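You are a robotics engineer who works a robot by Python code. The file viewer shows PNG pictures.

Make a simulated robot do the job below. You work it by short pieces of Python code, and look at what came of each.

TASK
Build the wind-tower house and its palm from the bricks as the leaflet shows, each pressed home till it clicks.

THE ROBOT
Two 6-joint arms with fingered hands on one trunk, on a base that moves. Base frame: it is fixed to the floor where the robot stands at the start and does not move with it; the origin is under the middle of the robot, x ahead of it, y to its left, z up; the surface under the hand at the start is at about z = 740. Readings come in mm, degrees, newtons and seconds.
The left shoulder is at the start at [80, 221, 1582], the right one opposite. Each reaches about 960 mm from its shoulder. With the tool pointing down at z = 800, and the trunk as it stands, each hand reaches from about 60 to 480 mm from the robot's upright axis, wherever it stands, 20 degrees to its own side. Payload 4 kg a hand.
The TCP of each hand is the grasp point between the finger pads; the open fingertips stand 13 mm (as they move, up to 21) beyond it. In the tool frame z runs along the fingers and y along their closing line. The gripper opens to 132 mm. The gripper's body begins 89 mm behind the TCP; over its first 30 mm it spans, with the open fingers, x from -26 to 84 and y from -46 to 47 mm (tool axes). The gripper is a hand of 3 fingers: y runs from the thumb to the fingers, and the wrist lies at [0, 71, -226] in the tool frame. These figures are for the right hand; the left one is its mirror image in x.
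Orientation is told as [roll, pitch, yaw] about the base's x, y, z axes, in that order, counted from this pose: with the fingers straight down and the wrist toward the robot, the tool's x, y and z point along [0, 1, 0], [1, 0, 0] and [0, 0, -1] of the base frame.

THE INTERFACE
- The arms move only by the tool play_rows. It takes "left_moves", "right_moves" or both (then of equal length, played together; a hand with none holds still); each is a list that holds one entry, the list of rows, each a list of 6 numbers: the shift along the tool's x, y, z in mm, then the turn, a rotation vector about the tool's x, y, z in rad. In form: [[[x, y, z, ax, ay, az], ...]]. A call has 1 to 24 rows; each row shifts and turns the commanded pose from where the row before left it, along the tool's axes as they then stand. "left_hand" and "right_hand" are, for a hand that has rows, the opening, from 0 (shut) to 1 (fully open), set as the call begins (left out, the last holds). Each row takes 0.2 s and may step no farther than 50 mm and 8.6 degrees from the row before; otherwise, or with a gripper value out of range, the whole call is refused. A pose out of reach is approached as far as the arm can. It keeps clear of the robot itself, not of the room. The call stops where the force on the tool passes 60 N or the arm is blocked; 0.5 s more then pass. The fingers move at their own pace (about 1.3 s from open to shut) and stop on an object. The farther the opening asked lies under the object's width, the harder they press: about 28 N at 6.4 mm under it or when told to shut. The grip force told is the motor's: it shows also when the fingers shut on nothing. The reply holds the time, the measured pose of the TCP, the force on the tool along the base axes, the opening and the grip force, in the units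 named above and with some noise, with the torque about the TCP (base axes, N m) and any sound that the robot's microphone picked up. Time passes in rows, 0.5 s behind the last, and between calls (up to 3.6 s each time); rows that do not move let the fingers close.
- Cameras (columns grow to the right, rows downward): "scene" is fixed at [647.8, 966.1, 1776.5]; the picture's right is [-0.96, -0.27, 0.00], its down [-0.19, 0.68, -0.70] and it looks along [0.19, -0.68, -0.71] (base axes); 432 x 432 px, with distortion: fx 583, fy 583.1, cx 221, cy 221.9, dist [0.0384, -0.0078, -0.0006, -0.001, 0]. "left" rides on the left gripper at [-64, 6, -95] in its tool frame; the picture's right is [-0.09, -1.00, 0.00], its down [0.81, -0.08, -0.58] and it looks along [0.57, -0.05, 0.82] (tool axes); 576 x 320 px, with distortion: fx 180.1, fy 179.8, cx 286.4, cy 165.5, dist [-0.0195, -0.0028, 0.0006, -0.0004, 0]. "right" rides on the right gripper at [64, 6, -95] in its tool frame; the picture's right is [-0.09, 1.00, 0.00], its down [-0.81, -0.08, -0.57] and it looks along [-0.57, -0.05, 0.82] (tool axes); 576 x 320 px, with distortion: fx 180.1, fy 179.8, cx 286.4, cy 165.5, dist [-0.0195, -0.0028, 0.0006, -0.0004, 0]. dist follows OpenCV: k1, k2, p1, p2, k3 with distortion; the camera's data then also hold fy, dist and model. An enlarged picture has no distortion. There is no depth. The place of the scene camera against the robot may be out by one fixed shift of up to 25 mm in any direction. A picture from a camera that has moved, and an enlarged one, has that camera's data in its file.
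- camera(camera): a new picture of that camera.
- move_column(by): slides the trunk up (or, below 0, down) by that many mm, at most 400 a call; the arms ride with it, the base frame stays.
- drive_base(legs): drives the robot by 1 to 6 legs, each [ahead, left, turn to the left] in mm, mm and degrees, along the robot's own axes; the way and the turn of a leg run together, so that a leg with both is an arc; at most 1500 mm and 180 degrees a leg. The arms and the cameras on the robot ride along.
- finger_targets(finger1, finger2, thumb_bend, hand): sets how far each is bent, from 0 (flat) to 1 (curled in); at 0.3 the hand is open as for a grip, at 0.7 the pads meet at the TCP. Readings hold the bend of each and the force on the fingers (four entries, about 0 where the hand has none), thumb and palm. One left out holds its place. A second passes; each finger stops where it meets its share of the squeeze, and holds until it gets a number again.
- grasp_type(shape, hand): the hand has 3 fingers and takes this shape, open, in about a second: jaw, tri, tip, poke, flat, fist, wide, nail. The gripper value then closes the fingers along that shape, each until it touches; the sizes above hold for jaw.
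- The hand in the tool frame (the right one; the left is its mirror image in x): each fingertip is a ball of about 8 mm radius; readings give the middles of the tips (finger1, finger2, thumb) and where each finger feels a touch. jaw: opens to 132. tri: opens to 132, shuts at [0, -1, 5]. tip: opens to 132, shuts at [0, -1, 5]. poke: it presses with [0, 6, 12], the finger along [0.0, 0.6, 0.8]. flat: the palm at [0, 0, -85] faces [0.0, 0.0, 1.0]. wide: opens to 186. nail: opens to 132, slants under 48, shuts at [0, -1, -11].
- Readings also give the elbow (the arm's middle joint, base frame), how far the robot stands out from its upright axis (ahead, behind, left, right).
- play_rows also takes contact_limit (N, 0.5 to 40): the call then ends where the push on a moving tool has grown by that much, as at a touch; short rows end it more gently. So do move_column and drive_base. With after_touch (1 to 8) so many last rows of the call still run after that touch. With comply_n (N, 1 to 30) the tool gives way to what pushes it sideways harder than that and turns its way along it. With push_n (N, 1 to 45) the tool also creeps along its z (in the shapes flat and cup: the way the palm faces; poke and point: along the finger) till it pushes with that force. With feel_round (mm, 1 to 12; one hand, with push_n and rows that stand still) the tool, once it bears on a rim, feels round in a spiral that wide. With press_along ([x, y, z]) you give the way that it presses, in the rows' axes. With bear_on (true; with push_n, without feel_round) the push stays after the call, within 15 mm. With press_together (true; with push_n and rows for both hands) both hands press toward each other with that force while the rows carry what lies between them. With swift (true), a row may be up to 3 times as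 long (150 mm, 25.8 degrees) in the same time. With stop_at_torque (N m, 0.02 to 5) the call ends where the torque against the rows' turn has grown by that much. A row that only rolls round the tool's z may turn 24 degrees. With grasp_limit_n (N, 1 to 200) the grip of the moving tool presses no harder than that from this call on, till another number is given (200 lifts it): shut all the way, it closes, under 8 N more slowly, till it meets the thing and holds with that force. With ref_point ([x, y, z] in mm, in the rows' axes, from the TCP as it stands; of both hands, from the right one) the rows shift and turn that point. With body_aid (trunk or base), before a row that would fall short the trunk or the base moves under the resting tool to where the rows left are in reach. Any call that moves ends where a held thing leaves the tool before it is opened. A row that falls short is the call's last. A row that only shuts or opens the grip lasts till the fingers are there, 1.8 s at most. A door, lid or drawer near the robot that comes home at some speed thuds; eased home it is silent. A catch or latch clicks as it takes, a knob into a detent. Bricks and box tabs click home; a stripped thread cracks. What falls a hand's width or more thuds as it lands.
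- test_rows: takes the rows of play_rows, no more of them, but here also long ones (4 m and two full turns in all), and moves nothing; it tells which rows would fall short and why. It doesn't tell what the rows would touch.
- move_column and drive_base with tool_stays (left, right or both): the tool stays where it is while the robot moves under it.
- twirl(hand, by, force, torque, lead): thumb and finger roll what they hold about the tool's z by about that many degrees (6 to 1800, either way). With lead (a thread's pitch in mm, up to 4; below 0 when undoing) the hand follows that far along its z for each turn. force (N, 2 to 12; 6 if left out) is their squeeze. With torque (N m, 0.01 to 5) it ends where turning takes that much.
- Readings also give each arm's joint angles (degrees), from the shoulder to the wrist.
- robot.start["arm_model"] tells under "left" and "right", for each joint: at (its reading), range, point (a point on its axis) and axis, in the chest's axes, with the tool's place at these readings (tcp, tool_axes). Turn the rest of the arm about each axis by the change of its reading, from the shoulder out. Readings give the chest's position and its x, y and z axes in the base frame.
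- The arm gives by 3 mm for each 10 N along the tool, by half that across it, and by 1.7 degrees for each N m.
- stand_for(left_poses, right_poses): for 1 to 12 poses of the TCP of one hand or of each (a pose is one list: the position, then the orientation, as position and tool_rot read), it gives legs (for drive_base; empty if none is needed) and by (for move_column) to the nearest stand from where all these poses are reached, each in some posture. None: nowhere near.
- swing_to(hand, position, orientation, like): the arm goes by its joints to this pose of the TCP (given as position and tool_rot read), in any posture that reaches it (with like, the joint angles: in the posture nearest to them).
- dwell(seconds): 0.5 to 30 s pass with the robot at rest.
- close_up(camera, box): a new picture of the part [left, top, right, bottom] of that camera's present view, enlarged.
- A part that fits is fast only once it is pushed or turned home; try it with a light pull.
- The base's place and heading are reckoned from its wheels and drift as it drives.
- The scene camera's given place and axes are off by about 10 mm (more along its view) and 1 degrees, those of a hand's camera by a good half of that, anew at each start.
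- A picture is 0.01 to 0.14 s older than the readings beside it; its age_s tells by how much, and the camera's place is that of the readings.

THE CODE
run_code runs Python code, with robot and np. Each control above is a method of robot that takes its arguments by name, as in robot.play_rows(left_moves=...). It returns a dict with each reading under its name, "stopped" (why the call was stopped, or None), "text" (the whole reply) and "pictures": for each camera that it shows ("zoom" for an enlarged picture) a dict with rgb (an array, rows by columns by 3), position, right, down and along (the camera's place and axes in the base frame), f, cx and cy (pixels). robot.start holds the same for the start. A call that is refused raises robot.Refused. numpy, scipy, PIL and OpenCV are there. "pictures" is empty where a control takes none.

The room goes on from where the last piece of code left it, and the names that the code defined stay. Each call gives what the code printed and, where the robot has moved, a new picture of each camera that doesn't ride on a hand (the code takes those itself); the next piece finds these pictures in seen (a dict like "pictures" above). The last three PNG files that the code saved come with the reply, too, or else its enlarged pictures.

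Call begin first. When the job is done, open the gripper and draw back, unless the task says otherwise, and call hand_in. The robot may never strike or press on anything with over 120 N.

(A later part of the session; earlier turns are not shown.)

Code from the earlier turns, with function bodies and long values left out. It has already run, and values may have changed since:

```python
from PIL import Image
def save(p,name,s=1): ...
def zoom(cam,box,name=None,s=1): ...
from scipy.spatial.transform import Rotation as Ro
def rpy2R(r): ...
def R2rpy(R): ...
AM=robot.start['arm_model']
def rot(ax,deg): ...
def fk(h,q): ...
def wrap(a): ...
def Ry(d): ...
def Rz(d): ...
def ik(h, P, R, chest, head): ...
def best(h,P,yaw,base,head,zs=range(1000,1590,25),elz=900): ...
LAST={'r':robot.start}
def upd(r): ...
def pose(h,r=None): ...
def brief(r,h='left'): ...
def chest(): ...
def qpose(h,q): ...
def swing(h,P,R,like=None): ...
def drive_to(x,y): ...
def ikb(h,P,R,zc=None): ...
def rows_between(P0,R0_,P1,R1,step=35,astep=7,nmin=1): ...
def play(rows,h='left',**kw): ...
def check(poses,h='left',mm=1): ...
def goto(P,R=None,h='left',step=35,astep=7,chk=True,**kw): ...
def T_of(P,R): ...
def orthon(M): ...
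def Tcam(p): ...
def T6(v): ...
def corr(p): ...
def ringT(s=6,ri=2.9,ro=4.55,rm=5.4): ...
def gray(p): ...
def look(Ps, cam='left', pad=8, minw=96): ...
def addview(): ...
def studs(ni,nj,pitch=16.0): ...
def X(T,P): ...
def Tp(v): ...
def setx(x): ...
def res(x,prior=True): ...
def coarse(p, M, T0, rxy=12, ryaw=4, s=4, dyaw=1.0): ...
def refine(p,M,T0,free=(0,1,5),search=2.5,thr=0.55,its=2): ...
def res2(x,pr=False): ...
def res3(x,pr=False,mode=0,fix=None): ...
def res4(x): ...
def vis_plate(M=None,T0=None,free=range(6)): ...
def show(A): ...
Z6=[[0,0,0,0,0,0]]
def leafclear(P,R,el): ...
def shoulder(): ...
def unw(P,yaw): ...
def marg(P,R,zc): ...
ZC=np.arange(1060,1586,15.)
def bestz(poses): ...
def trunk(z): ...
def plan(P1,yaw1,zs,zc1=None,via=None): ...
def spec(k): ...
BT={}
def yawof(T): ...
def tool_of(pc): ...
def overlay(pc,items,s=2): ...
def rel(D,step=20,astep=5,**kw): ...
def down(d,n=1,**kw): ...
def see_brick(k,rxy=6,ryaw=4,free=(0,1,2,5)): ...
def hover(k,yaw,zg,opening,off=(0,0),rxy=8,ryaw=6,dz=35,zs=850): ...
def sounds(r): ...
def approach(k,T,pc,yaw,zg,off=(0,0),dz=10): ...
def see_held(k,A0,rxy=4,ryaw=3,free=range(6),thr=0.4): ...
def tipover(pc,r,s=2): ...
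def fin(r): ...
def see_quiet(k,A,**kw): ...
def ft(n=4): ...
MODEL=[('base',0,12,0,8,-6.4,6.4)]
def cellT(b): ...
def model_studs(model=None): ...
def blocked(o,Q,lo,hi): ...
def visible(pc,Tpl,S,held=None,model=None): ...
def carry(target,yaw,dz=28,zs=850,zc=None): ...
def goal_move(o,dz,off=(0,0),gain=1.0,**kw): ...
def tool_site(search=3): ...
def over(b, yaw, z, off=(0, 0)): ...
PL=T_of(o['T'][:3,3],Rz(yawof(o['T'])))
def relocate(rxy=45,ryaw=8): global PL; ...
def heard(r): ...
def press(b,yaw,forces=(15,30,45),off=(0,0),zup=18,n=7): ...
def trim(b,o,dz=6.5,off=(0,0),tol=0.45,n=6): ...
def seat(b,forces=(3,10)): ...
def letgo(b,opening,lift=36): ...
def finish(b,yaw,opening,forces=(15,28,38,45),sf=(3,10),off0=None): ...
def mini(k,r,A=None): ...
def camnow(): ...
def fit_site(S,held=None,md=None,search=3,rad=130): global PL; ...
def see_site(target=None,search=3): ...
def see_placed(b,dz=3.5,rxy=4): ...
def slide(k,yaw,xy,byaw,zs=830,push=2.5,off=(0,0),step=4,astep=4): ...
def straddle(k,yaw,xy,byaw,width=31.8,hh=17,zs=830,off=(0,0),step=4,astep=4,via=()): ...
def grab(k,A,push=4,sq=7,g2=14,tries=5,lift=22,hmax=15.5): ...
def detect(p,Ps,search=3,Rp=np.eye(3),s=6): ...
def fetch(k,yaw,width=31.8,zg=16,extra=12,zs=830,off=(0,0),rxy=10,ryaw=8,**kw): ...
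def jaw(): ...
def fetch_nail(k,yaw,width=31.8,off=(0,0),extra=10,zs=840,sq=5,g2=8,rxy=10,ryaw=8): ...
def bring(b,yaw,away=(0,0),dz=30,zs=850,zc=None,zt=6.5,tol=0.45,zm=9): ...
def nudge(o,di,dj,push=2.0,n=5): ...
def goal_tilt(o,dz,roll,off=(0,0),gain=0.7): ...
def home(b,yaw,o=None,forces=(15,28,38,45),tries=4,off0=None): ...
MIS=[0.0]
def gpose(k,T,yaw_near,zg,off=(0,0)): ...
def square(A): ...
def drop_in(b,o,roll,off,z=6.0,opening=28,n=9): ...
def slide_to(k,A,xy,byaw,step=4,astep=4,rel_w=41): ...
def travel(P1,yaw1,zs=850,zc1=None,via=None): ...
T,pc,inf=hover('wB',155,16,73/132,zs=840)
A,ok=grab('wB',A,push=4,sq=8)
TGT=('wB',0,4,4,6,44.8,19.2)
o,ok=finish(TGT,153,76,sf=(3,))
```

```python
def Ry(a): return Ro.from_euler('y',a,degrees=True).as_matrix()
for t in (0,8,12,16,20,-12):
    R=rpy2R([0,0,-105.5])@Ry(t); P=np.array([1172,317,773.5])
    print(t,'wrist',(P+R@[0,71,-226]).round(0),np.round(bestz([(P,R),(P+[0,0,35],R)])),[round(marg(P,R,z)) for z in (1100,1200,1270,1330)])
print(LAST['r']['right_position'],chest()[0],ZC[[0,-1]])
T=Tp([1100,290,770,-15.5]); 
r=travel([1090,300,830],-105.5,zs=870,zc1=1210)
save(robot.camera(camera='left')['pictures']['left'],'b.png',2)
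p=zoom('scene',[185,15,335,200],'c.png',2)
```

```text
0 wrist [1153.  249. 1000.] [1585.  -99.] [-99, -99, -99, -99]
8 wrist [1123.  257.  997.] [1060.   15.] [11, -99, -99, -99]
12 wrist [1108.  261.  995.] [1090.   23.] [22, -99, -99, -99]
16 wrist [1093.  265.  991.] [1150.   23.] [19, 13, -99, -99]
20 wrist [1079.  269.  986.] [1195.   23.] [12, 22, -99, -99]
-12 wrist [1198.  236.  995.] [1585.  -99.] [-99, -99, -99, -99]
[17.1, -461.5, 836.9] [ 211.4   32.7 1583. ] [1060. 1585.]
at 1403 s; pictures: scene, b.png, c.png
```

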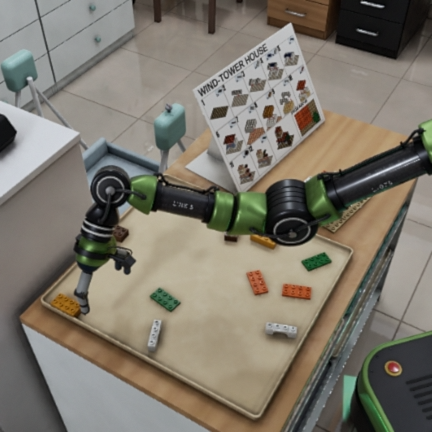

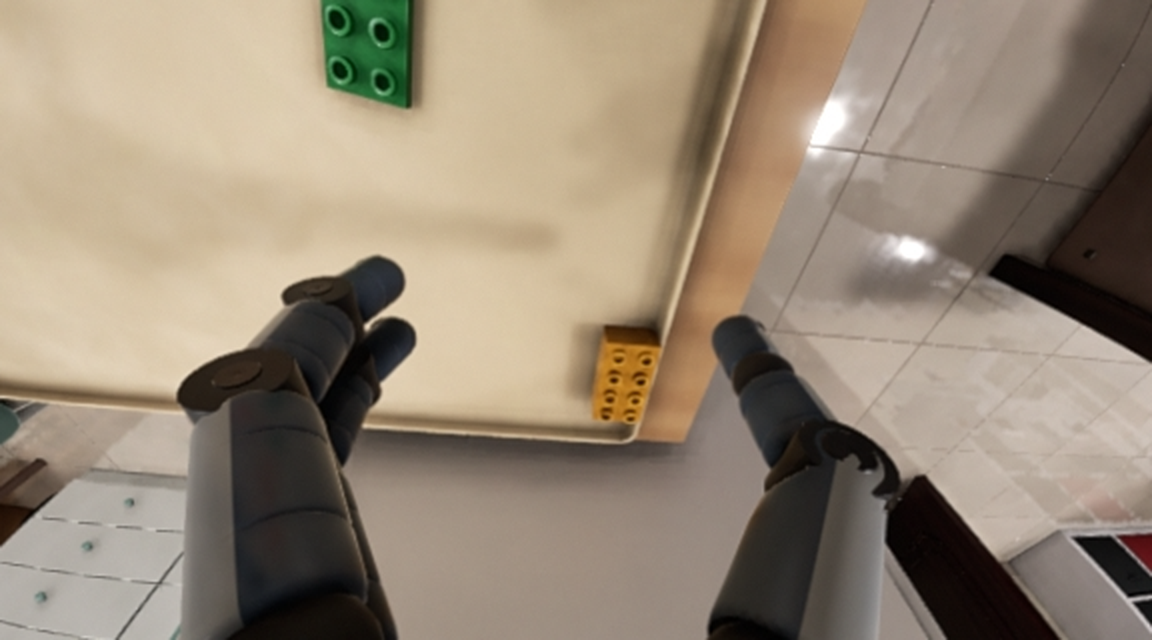

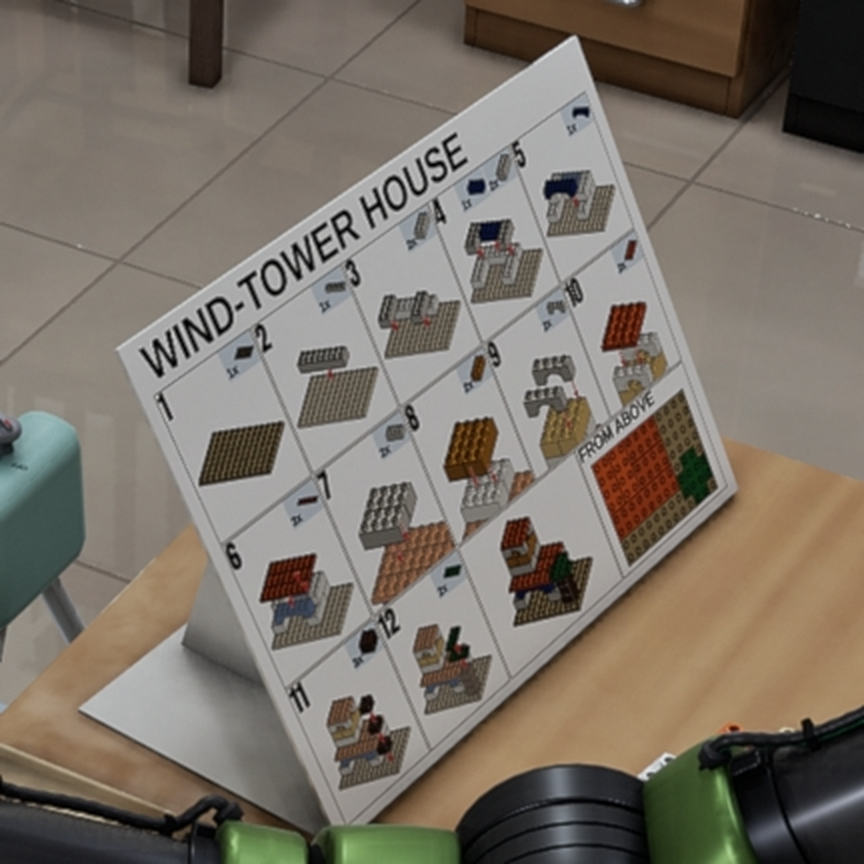

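```python
print(LAST['r']['left_elbow'] if 'left_elbow' in LAST['r'] else [k for k in LAST['r'] if 'elb' in k])
play(Z6*5,hand=42/132)
R=rpy2R([0,0,-105.5])@Ry(16)
r=goto([1100,305,825],R); trunk(1160)
r=goto([1170,317.5,803],R,step=15)
T,pc,inf=see_brick('ochreA',10,8); print(T[:3,3].round(1),yawof(T),inf['n'],inf['rms'])
Image.fromarray(overlay(pc,[(T,studs(4,2),(255,0,0))],1)).save('a.png')
save(robot.camera(camera='left')['pictures']['left'],'b.png',2); print(LAST['r'].get('left_elbow'))
```

```text
[736.9, 153.4, 991.7]
[1177.3  318.1  769.4] -15.517535825308661 8 0.150542289656013
[758.4, 173.7, 979.3]
at 1410 s; pictures: scene, a.png, b.png
```

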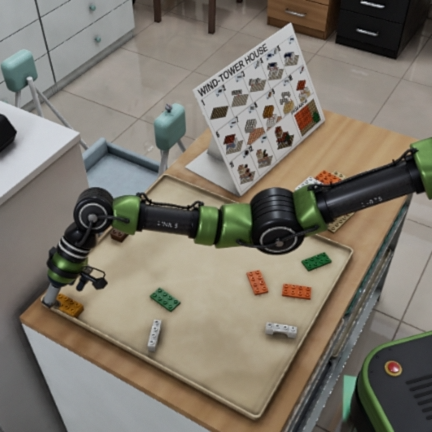

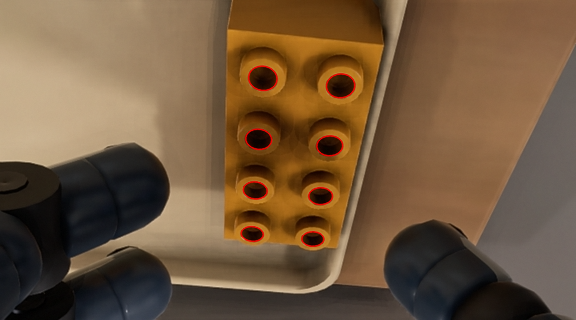

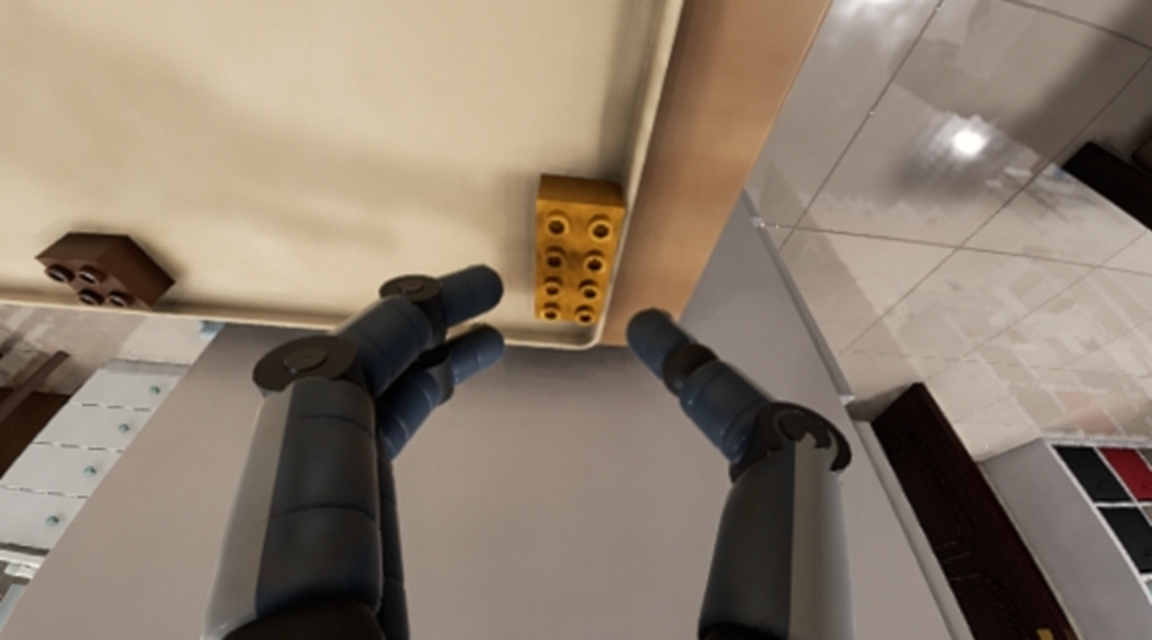

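```python
BT['ochreA']=T; k='ochreA'
def gp(T,z): 
    G=gpose(k,T,-105,z,(-1,0)); G[:3,:3]=G[:3,:3]@Ry(16); return G
rel(np.linalg.inv(tool_of(pc))@gp(T,38),step=10)
T,pc,inf=see_brick(k,4,2); D=np.linalg.inv(tool_of(pc))@gp(T,28); print(D[:3,3].round(1),inf['n'])
r=rel(D,step=4,contact_limit=5); print(r['stopped'],r['left_wrist_force'])
BT[k]=T; T,pc,inf=see_brick(k,4,2); print((np.linalg.inv(T)@tool_of(pc))[:3,3].round(1))
r=play(Z6*4,hand=29/132,grasp_limit_n=3); fin(r)
A=np.linalg.inv(tool_of(pc))@T
r=play([[0,2.5,0,0,0,0]]*6,contact_limit=5); print(r['left_position'],r['left_wrist_force'],r['stopped'])
BT[k]=T_of(*pose('left'))@A
T,pc,inf=see_brick(k,12,10); print((np.linalg.inv(T)@tool_of(pc))[:3,3].round(1),yawof(T),inf['n'],inf['rms'])
Image.fromarray(overlay(pc,[(T,studs(4,2),(255,0,0))],1)).save('a.png')
```

```text
[-3.1  0.1  9.5] 8
None [0.1, 0.7, -0.5]
[-0.5  1.2  2.8]
w 28.9 gf 0.0 z 772.4 F [-0.25, -0.76, 0.06] tips [[-11.4, 24.0, 4.6], [11.4, 21.9, 4.8], [-0.2, -23.0, 4.8]] ff [1.0, 0.0, 0.0, 0.0, 0.1, 0.0]  
[1173.3, 305.8, 772.8] [1.0, 1.3, -0.7] None
[-1.2 -1.   3.6] -18.697905571635903 8 0.27715093718369693
at 1416 s; pictures: scene, a.png
```

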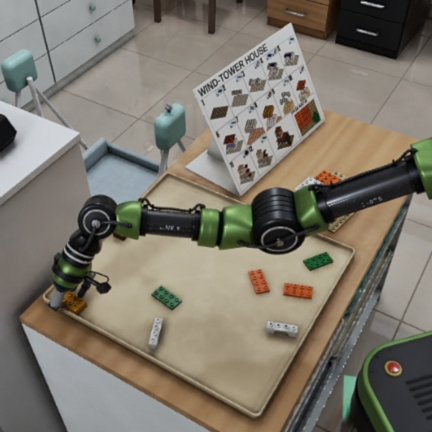

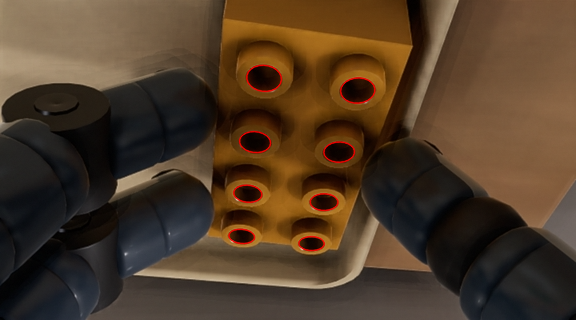

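```python
P,R=pose('left'); r=goto(P+[0,0,1.8],R); r=upd(robot.dwell(seconds=0.6)); fin(r)
s0=zoom('scene',[20,150,380,432]) ['rgb'].copy()
save(robot.camera(camera='left')['pictures']['left'],'b.png',2)
r=play([[0,2.5,0,0,0,0]]*4,contact_limit=5); print(r['left_position'],r['left_wrist_force'],r['stopped'])
BT[k]=T_of(*pose('left'))@A
T,pc,inf=see_brick(k,12,10); print((np.linalg.inv(T)@tool_of(pc))[:3,3].round(1),yawof(T),inf['n'],inf['rms'])
Image.fromarray(overlay(pc,[(T,studs(4,2),(255,0,0))],1)).save('a.png')
s1=zoom('scene',[20,150,380,432])['rgb'].copy()
Image.fromarray(np.dstack([s0[...,1],s1[...,1],s1[...,1]])).resize((864,864*s0.shape[0]//s0.shape[1])).save('c.png')
```

```text
w 30.8 gf 0.0 z 774.4 F [-0.1, -0.09, 0.08] tips [[-12.1, 22.1, 5.1], [11.4, 21.9, 4.8], [0.2, -24.2, 3.7]] ff [0.1, 0.0, 0.0, 0.0, 0.0, 0.1]  
[1169.7, 295.8, 774.4] [-0.5, 0.8, -0.7] None
[-1.5 -4.1  5.7] -19.542431312806855 8 0.36872297040849183
at 1418 s; pictures: scene, b.png, a.png, c.png
```

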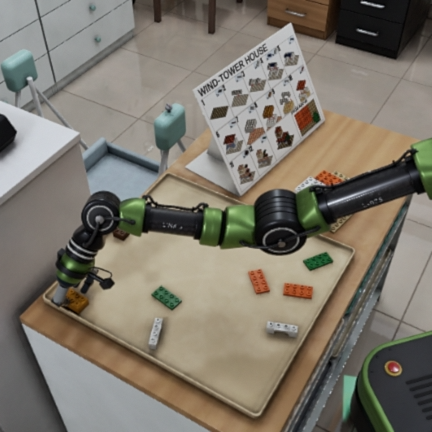

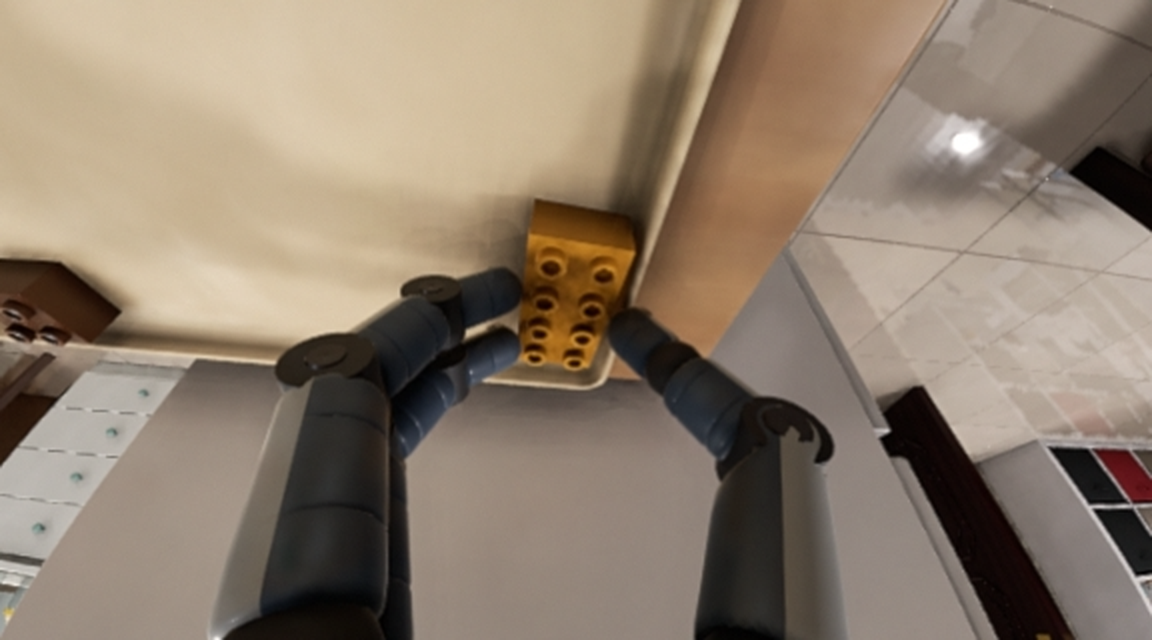

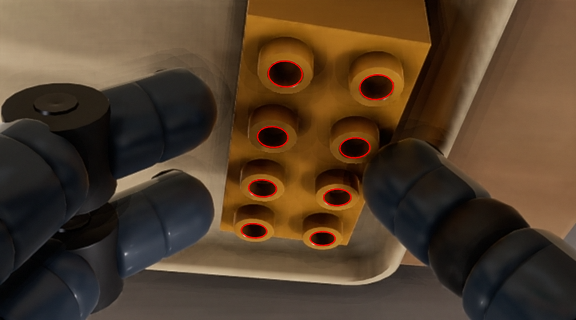

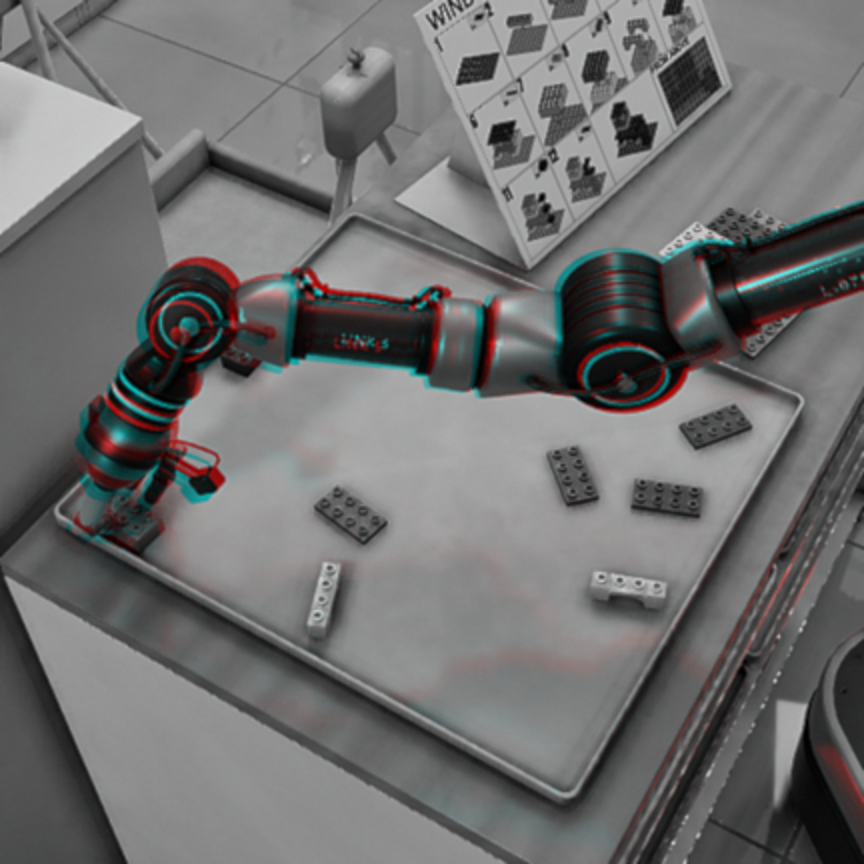

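```python
r=play([[0,2.5,0,0,0,0]]*6,contact_limit=5)
def rel_now():
    global T,pc,inf
    BT[k]=T_of(*pose('left'))@A
    T,pc,inf=see_brick(k,12,14); print((np.linalg.inv(T)@tool_of(pc))[:3,3].round(1),T[:3,3].round(1),round(yawof(T),1),inf['n'],round(inf['rms'],2))
    Image.fromarray(overlay(pc,[(T,studs(4,2),(255,0,0))],1)).save('a.png')
rel_now()
r=play(Z6*4,hand=40/132); A=np.linalg.inv(tool_of(pc))@T; rel_now()
save(robot.camera(camera='left')['pictures']['left'],'b.png',2)
```

```text
[-1.8 -3.8  5.4] [1169.7  282.3  768.6] -19.2 8 0.34
[-1.6 -3.4  5. ] [1169.4  282.2  768.8] -19.2 8 0.31
at 1421 s; pictures: scene, a.png, b.png
```

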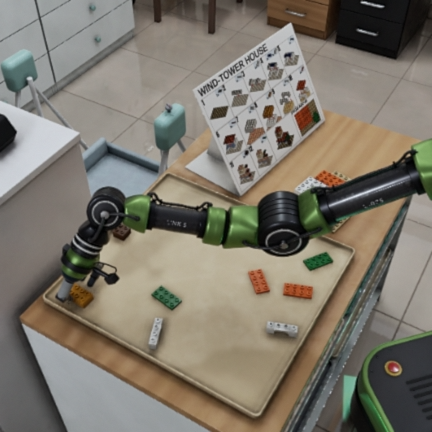

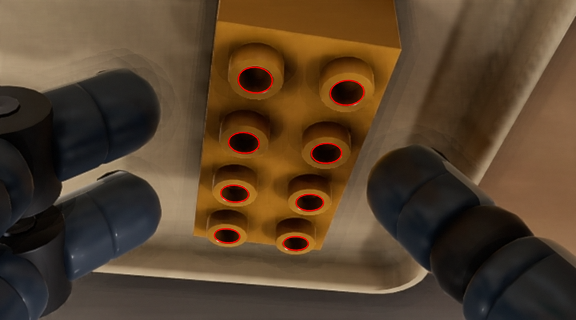

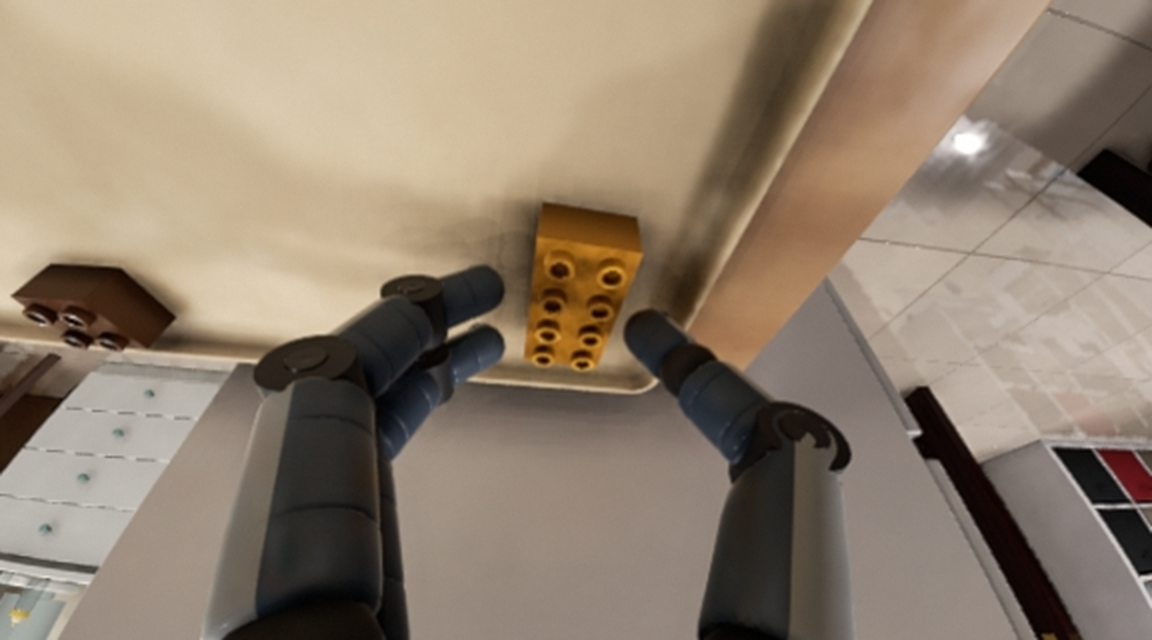

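```python
D=np.linalg.inv(tool_of(pc))@gp(T,20.5); r=rel(D,step=3,contact_limit=5); print(r['stopped'],r['left_wrist_force'])
A=np.linalg.inv(T_of(*pose('left')))@T; rel_now(); A=np.linalg.inv(tool_of(pc))@T
r=play(Z6*4,hand=33/132,grasp_limit_n=3); fin(r)
P0,R0=pose('left'); rows=[]; Pp,Rp=P0.copy(),R0.copy(); poses=[]; a=0
for i in range(22):
    a=max(a-2.5,-22); Rn=Rz(a)@R0; d=Rn[:,1].copy(); d[2]=0; Pn=Pp+4*d/np.linalg.norm(d)
    rows+=rows_between(Pp,Rp,Pn,Rn,10,5)[0]; poses.append((Pn,Rn)); Pp,Rp=Pn,Rn
check(poses); print(Pp.round(0))
r=play(rows,contact_limit=5); print(r['left_position'],r['left_wrist_force'],r['stopped'])
r=play(Z6*3,hand=42/132); rel_now()
P,R=pose('left'); r=goto(P+[0,0,30],R,step=8); BT[k]=T
```

```text
None [-0.4, 0.1, 0.6]
[-0.5 -1.  -3.6] [1168.9  282.1  769.7] -19.3 8 0.34
w 32.0 gf 0.0 z 765.6 F [0.12, -0.05, -0.02] tips [[-11.7, 25.6, 4.7], [12.7, 24.0, 5.3], [0.5, -26.1, 4.2]] ff [0.0, 0.0, 0.0, 0.0, 0.0, 0.1]  
[1115.  214.  766.]
[1115.5, 213.8, 765.7] [0.4, 0.0, 0.5] None
[-7.3  2.  -3.5] [1107.1  212.   767.8] -153.4 1 9
Traceback (most recent call last):
  File "code132", line 11, in <module>
    P,R=pose('left'); r=goto(P+[0,0,30],R,step=8); BT[k]=T
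                        ~~~~^^^^^^^^^^^^^^^^^^^^^
  File "code18", line 28, in goto
    if chk: check(poses,h)
            ~~~~~^^^^^^^^^
  File "code18", line 19, in check
    if not s: raise RuntimeError('out of reach %s %s'%(P.round(0),R2rpy(R).round(0)))
              ^^^^^^^^^^^^^^^^^^^^^^^^^^^^^^^^^^^^^^^^^^^^^^^^^^^^^^^^^^^^^^^^^^^^^^^
RuntimeError: out of reach [1116.  214.  773.] [  16.   -0. -131.]
at 1430 s; pictures: scene, a.png
```

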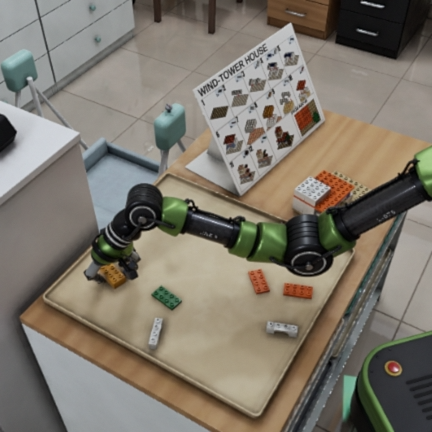

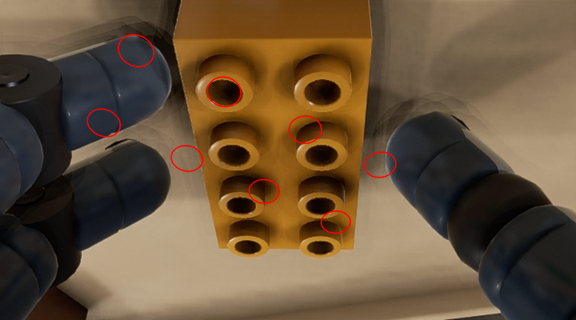

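```python
print(LAST['r']['left_joint angles'],LAST['r']['left_elbow'],chest()[0])
P,R=pose('left'); print([(z,round(marg(P,R,z)),round(marg(P+[0,0,30],R,z))) for z in (1160,1200,1250,1300,1350)])
Tb=T_of(P,R)@A@T_of([-8,0,0],np.eye(3)); BT[k]=Tb
T,pc,inf=see_brick(k,12,14); print(T[:3,3].round(1),yawof(T),inf['n'],inf['rms'],(np.linalg.inv(T)@tool_of(pc))[:3,3].round(1))
Image.fromarray(overlay(pc,[(T,studs(4,2),(255,0,0))],1)).save('a.png')
```

```text
[70.6, 38.2, 0.0, 74.5, -13.3, -72.2, -137.7] [695.8, 132.5, 889.1] [ 212.    31.9 1158.5]
[(1160, -99, -99), (1200, -99, -99), (1250, -99, -99), (1300, -99, -99), (1350, -99, -99)]
[1121.4  219.6  769.5] -152.4693994404606 1 9 [ 9.   2.2 -3.5]
at 1430 s; pictures: a.png
```

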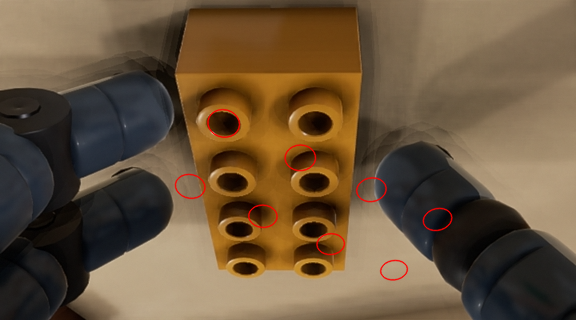

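```python
import types
G=globals(); used={}
def names(c):
    s=set(c.co_names)
    for x in c.co_consts:
        if isinstance(x,types.CodeType): s|=names(x)
    return s
for n,f in list(G.items()):
    if isinstance(f,types.FunctionType) and f.__globals__ is G:
        for m in names(f.__code__):
            if m in G and not isinstance(G[m],types.ModuleType): used.setdefault(m,[]).append(n)
print({m:v[:3] for m,v in used.items() if not callable(G[m])})
print('Ry used by',used.get('Ry'),'gp',used.get('gp'))
```

```text
{'robot': ['zoom', 'swing', 'drive_to'], 'H': ['leafpt'], 'pz': ['leafpt'], 'T': ['leafpt', 'R2rpy', 'fk'], 'S0': ['panel'], 'xs': ['pan'], 'ys': ['pan'], 'R0': ['rpy2R', 'R2rpy'], 'AM': ['fk', 'ik'], 'GE': ['ik', 'shoulder'], 'LAST': ['upd', 'pose', 'chest'], 'CAL': ['corr', 'look', 'setx'], 'MOUNT': ['look', 'res3'], 'cs': ['addview'], 'views': ['addview', 'res', 'res2'], 'G': ['res', 'vis_plate'], 'obs': ['res'], 'x': ['refine'], 'PN': ['res2', 'res3'], 'TC': ['vis_plate', 'tool_of', 'camnow'], 'PL': ['vis_plate', 'f', 'carry'], 'SPH': ['leafclear'], 'LFP': ['leafclear'], 'ZC': ['bestz', 'plan', '_travel0'], 'BT': ['see_brick', 'hover', 'approach'], 'MIS': ['gpose'], 'SH': ['gpose', 'grab', 'visible'], 'Z6': ['hover', 'grab', 'press'], 'FLOOR': ['grab', '_mini', 'fetch_nail'], 'HELD': ['grab', 'see_site', 'goal_move'], 'MODEL': ['model_studs', 'visible', 'see_placed'], 'PL0': ['relocate'], 'RT': ['_detect'], 'RM': ['_detect'], 'k': ['gp', 'rel_now'], 'A': ['rel_now'], 'pc': ['rel_now'], 'inf': ['rel_now']}
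Ry used by ['ik', 'gp'] gp None
at 1430 s; pictures: none, as the robot has not moved
```

```python
R0=np.array([[0,1,0],[1,0,0],[0,0,-1.]])
print(used.get('vis_plate'),used.get('res'))
G=studs(12,8)
P,R=pose('left'); print(P.round(1),R2rpy(R).round(1),LAST['r']['left_tool_rot'],[(z,round(marg(P,R,z)),round(marg(P+[0,0,30],R,z))) for z in (1160,1200,1250,1300,1350)])
print(ik('left',P,R,*chest())[0][0].round(1),ik('left',P,R,*chest())[1][0].round(1))
```

```text
None None
[1115.7  213.5  765.6] [  15.8   -0.1 -131. ] [15.8, -0.1, -131.0] [(1160, 4, 6), (1200, 15, 16), (1250, 30, 31), (1300, 35, 37), (1350, 22, 31)]
[  70.1   38.5    0.    73.2  -13.9  -71.4 -137. ] [ 70.1  38.5   0.   73.2 166.1  71.4  43. ]
at 1430 s; pictures: none, as the robot has not moved
```

```python
r=goto(P+[0,0,35],R,step=8); trunk(1270)
BT['ochreA']=Tp([1110,218,769.4,-41])
r=goto(P+[-5,3,40],-131)
T,pc,inf=see_brick('ochreA',14,14); print(T[:3,3].round(1),yawof(T),inf['n'],inf['rms']); assert inf['n']>=7; BT['ochreA']=T
A,ok=fetch('ochreA',-131,zs=805); print(ok,A[:3,3].round(1))
```

```text
[1117.3  209.5  768.6] -34.21211333755509 8 0.09205921833655221
trunk 1255.0 margin 24
brick [ 0.  2. -0.] -34.2 n 8 rms 0.18 sc 0.69
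to go [ 0.8  1.2 10.3] [-0.2 -0.1  0.1] n 8 rms 0.21
brick in tool [ 0.4 -0.2 -8.2] F [0.5, -0.4, -0.4]
h [ 8.9  8.6 10.9] xy [0.  0.1] tilt [-0.1 -0.2] up -0.2 n8/0.17 w 44.6 sp 61.5 gf 0.0 F [-0.67, 0.01, 2.75] ff [1.1, 0.8, 1.7]  
h [ 8.9  8.  10.3] xy [-0.5 -0.3] tilt [0.  0.7] up 0.1 n8/0.19 w 30.1 sp 43.9 gf 6.8 F [0.29, 0.8, 3.81] ff [4.5, 5.2, 7.0]  
h [ 9.   9.  10.2] xy [-0.4  0.3] tilt [0.2 1.5] up 18.3 n8/0.18 w 29.5 sp 43.9 gf 7.1 F [-0.19, 0.18, 0.42] ff [2.9, 2.9, 5.8]  
h [9.5 8.5 9.1] xy [-0.6 -0.1] tilt [-0.6  0.9] up 18.7 n8/0.20 w 28.2 sp 44.0 gf 14.0 F [0.06, -0.13, -0.15] ff [6.4, 6.3, 12.6]  
True [ -0.6  -0.1 -10.4]
at 1446 s; pictures: scene, a.png
```

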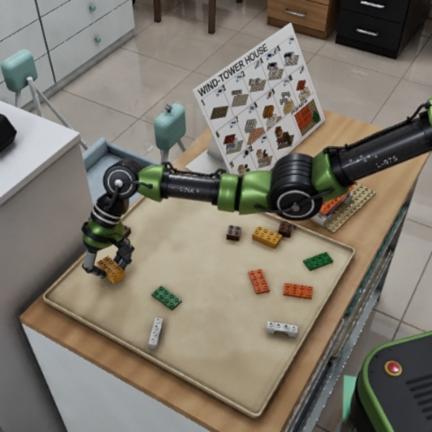

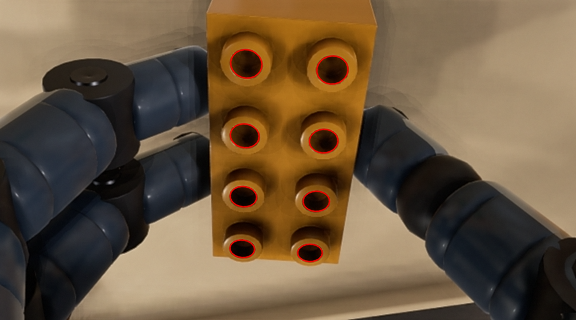

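```python
TGT=('ochreA',2,4,4,8,64.0,19.2)
o=bring(TGT,-116,dz=26,zs=875)
```

```text
off [ 1.75  2.82 26.41] rot [0.5 0.9 0.1] site 49/49 0.10 held 8 0.18 F [-1.3 -0.5 -0.4] ff 12.5 
off [-1.8  -0.55 19.02] rot [-0.6 -0.2 -0.5] site 49/49 0.12 held 8 0.25 F [-0.7 -0.2 -0.6] ff 12.9 
off [-1.39  0.24  9.05] rot [-0.2 -0.3 -0. ] site 47/47 0.12 held 8 0.26 F [-1.   0.  -0.4] ff 12.8 
off [-0.09  0.26  6.3 ] rot [ 0.1 -0.  -0.1] site 46/46 0.13 held 8 0.26 F [ 0.1 -0.3  0.2] ff 13.0
at 1462 s; pictures: scene, a.png
```

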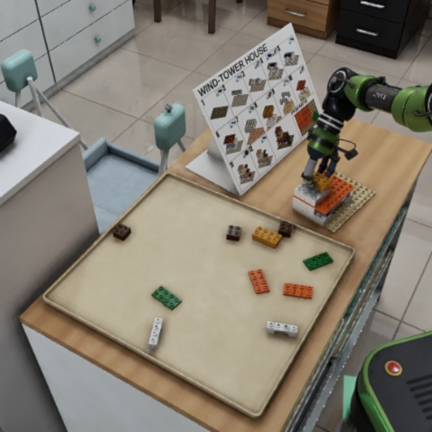

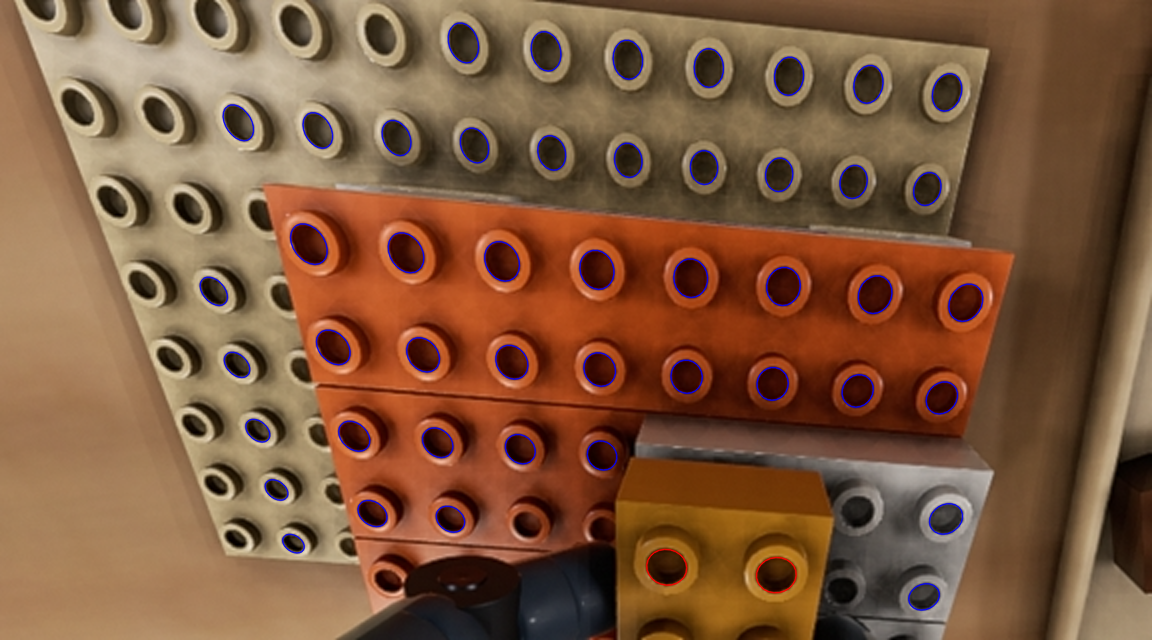

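```python
o,ok=finish(TGT,-116,43,sf=(3,)); print(ok)
```

```text
off [-0.13  0.22  4.33] rot [ 0.1  0.2 -0. ] site 45/45 0.12 held 8 0.27 F [-0.2  0.2  1.3] ff 16.4 
NOT IN LEAD-IN
False
at 1463 s; pictures: scene, a.png
```

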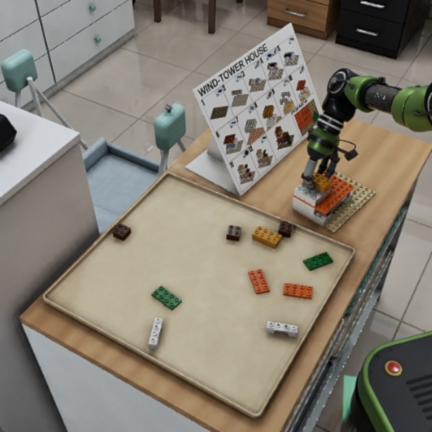

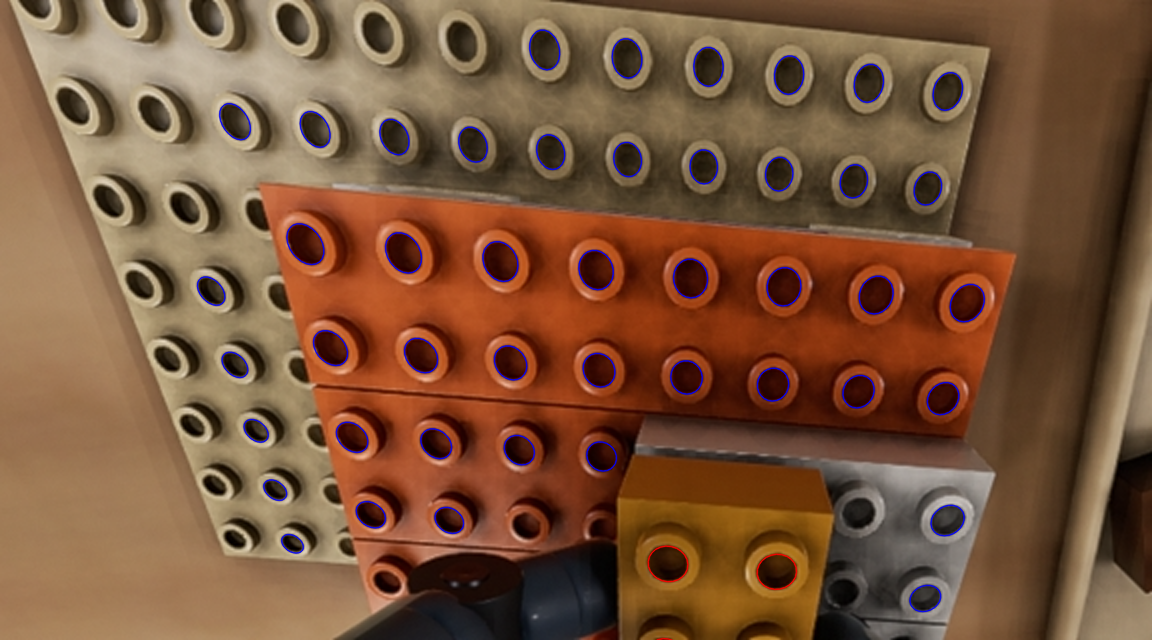

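```python
o=letgo(TGT,43)
if np.abs(o['e'][:2]).max()<0.9 and o['e'][2]<4.3:
    MODEL.append(TGT); o,ok=home(TGT,-116,o); print(ok)
```

```text
open F [0.4, -0.4, 0.0] 
ochreA lies off [0.41 0.17 3.69] rot [ 0.19  1.35 -0.02] site 60/60 0.10 brick 8 0.16
 press at [-1.5 -0. ]
  push 15 z 12.3 F [-1.0, -0.4, 14.0]  
  push 28 z 7.0 F [-2.2, 1.4, 26.9]  ['heard: click']
ochreA lies off [-0.1   0.09  0.  ] rot [-0.18 -0.04 -0.02] site 67/67 0.11 brick 8 0.08
True
at 1481 s; pictures: scene, a.png
```

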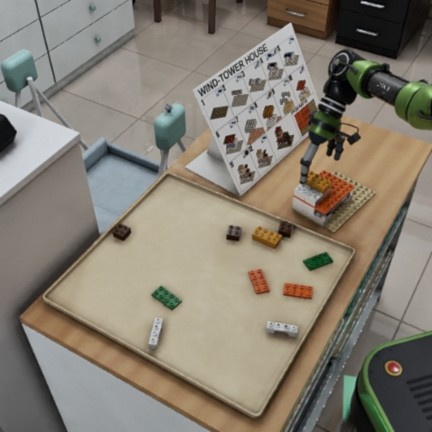

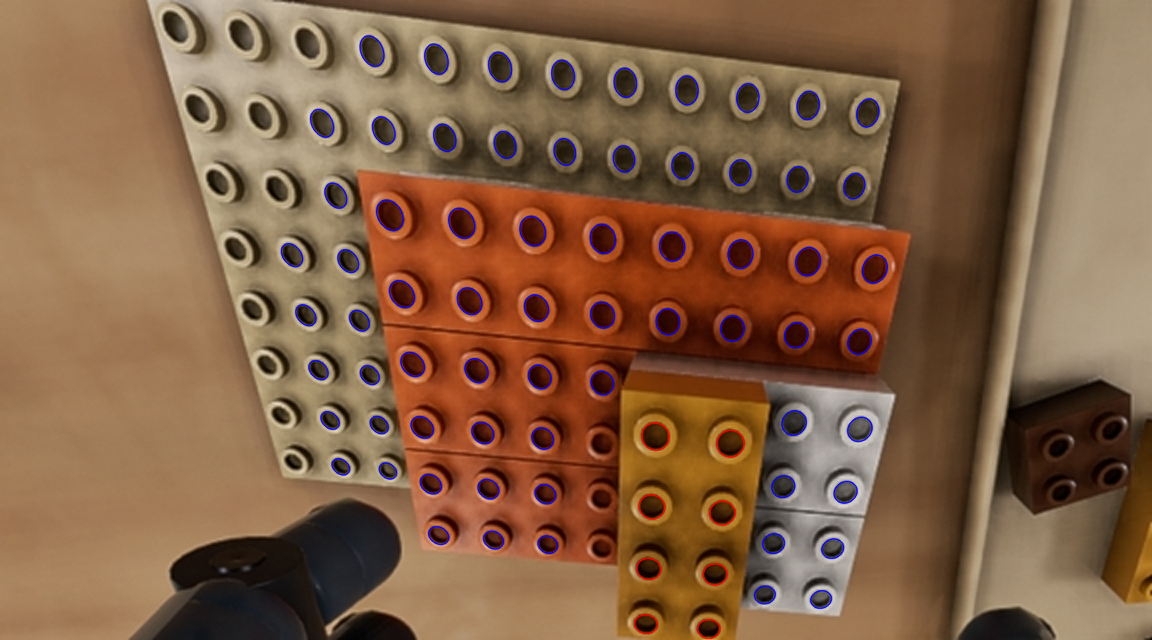

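```python
for yw in (163,160,155,-17,-107,73):
    P=np.array([806,6,760.]); print(yw,np.round(bestz([(P,rpy2R([0,0,yw])),(P+[0,0,60],rpy2R([0,0,yw]))]),0))
P=X(PL,cellT(('x',0,2,4,8,64,19.2))[:3,3])+[0,0,-10]; print(P)
for yw in (153,-26.5,-116,64):
    for dz in (0,20,40,60): print(yw,dz,np.round(bestz([(P+[0,0,dz],rpy2R([0,0,yw]))]),0),end='; ')
    print()
print(AM['left']['range'])
```

```text
163 [1585.    5.]
160 [1570.   11.]
155 [1540.   18.]
-17 [1540.    3.]
-107 [1570.   25.]
73 [1555.   28.]
[ 725.61271842 -114.18196575  824.92754396]
153 0 [1585.    9.]; 153 20 [1585.    8.]; 153 40 [1585.    7.]; 153 60 [1585.    6.]; 
-26.5 0 [1585.   10.]; -26.5 20 [1585.    6.]; -26.5 40 [1585.    1.]; -26.5 60 [1585.   -3.]; 
-116 0 [1585.   30.]; -116 20 [1585.   27.]; -116 40 [1585.   24.]; -116 60 [1585.   21.]; 
64 0 [1585.   39.]; 64 20 [1585.   36.]; 64 40 [1585.   33.]; 64 60 [1585.   31.]; 
[[-107.0, 107.0], [-66.0, 124.0], [0.0, 0.0], [2.0, 147.0], [-164.0, 164.0], [-115.0, 115.0], [-172.0, 172.0]]
at 1481 s; pictures: none, as the robot has not moved
```

```python
BT['ochreB']=Tp([807,6,769.4,-17]); print(unw(np.array([807,6,800]),161))
MIS[0]=-2
T,pc,inf=hover('ochreB',163,16,73/132,zs=880,off=(0,2),rxy=10)
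save(robot.camera(camera='left')['pictures']['left'],'b.png',2); print(LAST['r']['left_joint angles'])
```

```text
161.0
trunk 1570.0 margin 9
via (900, 200)
brick [-5.5  2.7 -0.3] -16.4 n 8 rms 0.19 sc 0.69
[49.4, -5.1, 0.0, 71.3, 13.8, -27.0, 160.1]
at 1501 s; pictures: scene, a.png, b.png
```

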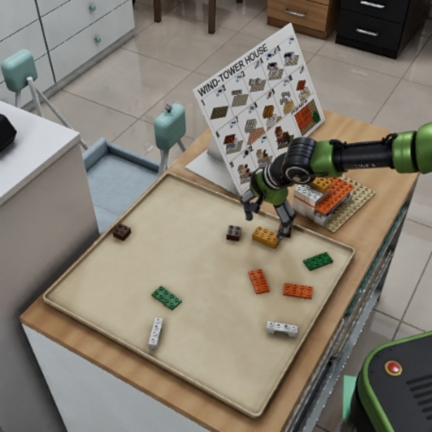

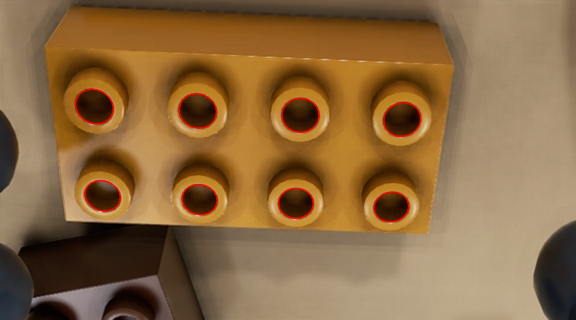

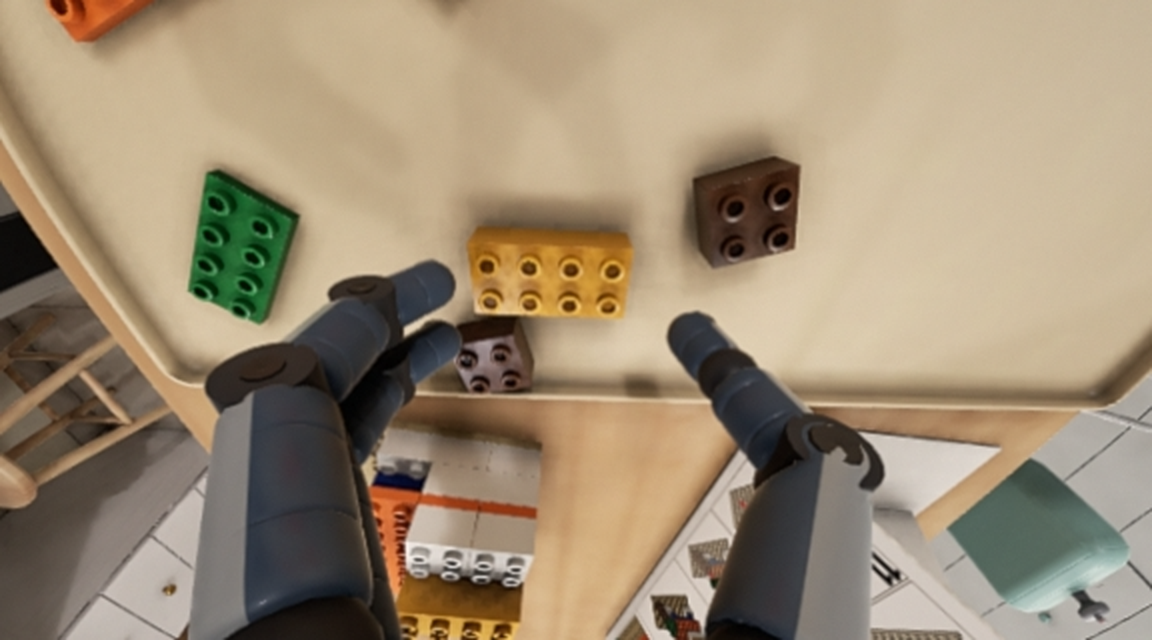

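```python
BT['ochreB']=T; MIS[0]=-1
A=approach('ochreB',T,pc,163,16,off=(0,2)); MIS[0]=0
A,ok=grab('ochreB',A,push=4,sq=8); print(ok,A[:3,3].round(1))
```

```text
to go [-0.3  1.  10.3] [ 0.2 -0.2 -0.2] n 8 rms 0.29
brick in tool [ 2.1 -0.4 -7.6] F [-0.4, 0.8, 0.2]
h [9.6 8.7 9.4] xy [ 2.5 -0. ] tilt [-0.3  0.5] up 0.2 n8/0.36 w 72.3 sp 89.2 gf 0.0 F [0.21, -0.39, 2.81] ff [2.7, 0.5, 0.4]  
h [9.  9.4 9. ] xy [2.5 0.1] tilt [-0.1  0.8] up 0.5 n8/0.34 w 59.7 sp 76.0 gf 8.3 F [-0.44, 0.2, 4.0] ff [5.1, 5.5, 8.6]  
h [9.  9.3 9.3] xy [2.7 0. ] tilt [-0.4  0.6] up 19.8 n8/0.31 w 59.7 sp 76.0 gf 7.9 F [-0.4, 0.21, 0.3] ff [3.8, 3.8, 7.6]  
h [8.9 9.2 9.3] xy [2.7 0.3] tilt [-0.3  0.7] up 18.9 n8/0.35 w 58.6 sp 74.2 gf 14.3 F [-0.11, -0.08, -0.14] ff [6.8, 6.9, 13.8]  
True [  2.7   0.3 -10.3]
at 1510 s; pictures: scene, a.png
```

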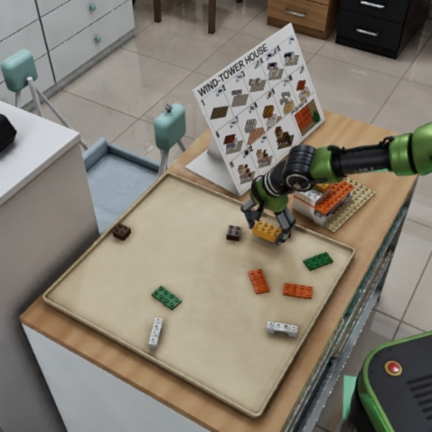

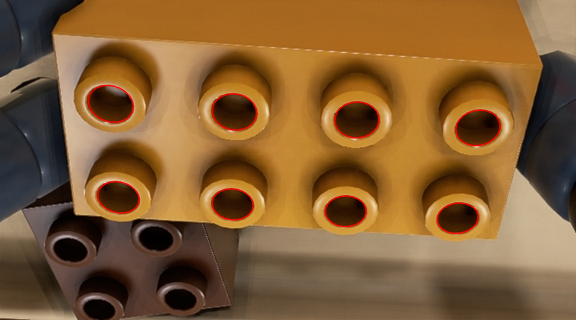

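```python
TGT=('ochreB',0,2,4,8,64.0,19.2)
o=bring(TGT,153,away=(-1,0),dz=32,zs=880)
```

```text
Traceback (most recent call last):
  File "code57", line 63, in carry
    return travel(P,best[2],max(zs,P[2]),zc)
  File "code123", line 11, in travel
    if via is None: raise e
                    ^^^^^^^
  File "code123", line 4, in travel
    try: plan(P1,yaw1,zs,zc1,None)
         ~~~~^^^^^^^^^^^^^^^^^^^^^
  File "code29", line 47, in plan
    if D[k]>=1e6: raise RuntimeError('no path: '+str([(p.round(0).tolist(),round(m.max())) for p,m in zip(pts,Mg) if m.max()<3][:4]))
                  ^^^^^^^^^^^^^^^^^^^^^^^^^^^^^^^^^^^^^^^^^^^^^^^^^^^^^^^^^^^^^^^^^^^^^^^^^^^^^^^^^^^^^^^^^^^^^^^^^^^^^^^^^^^^^^^^^^^
RuntimeError: no path: [([772.0, -38.0, 880.0, 13.0], 3), ([771.0, -40.0, 880.0, 7.0], 1), ([770.0, -42.0, 880.0, 1.0], 0), ([769.0, -44.0, 880.0, -5.0], -1)]
at 1510 s; pictures: none, as the robot has not moved
```

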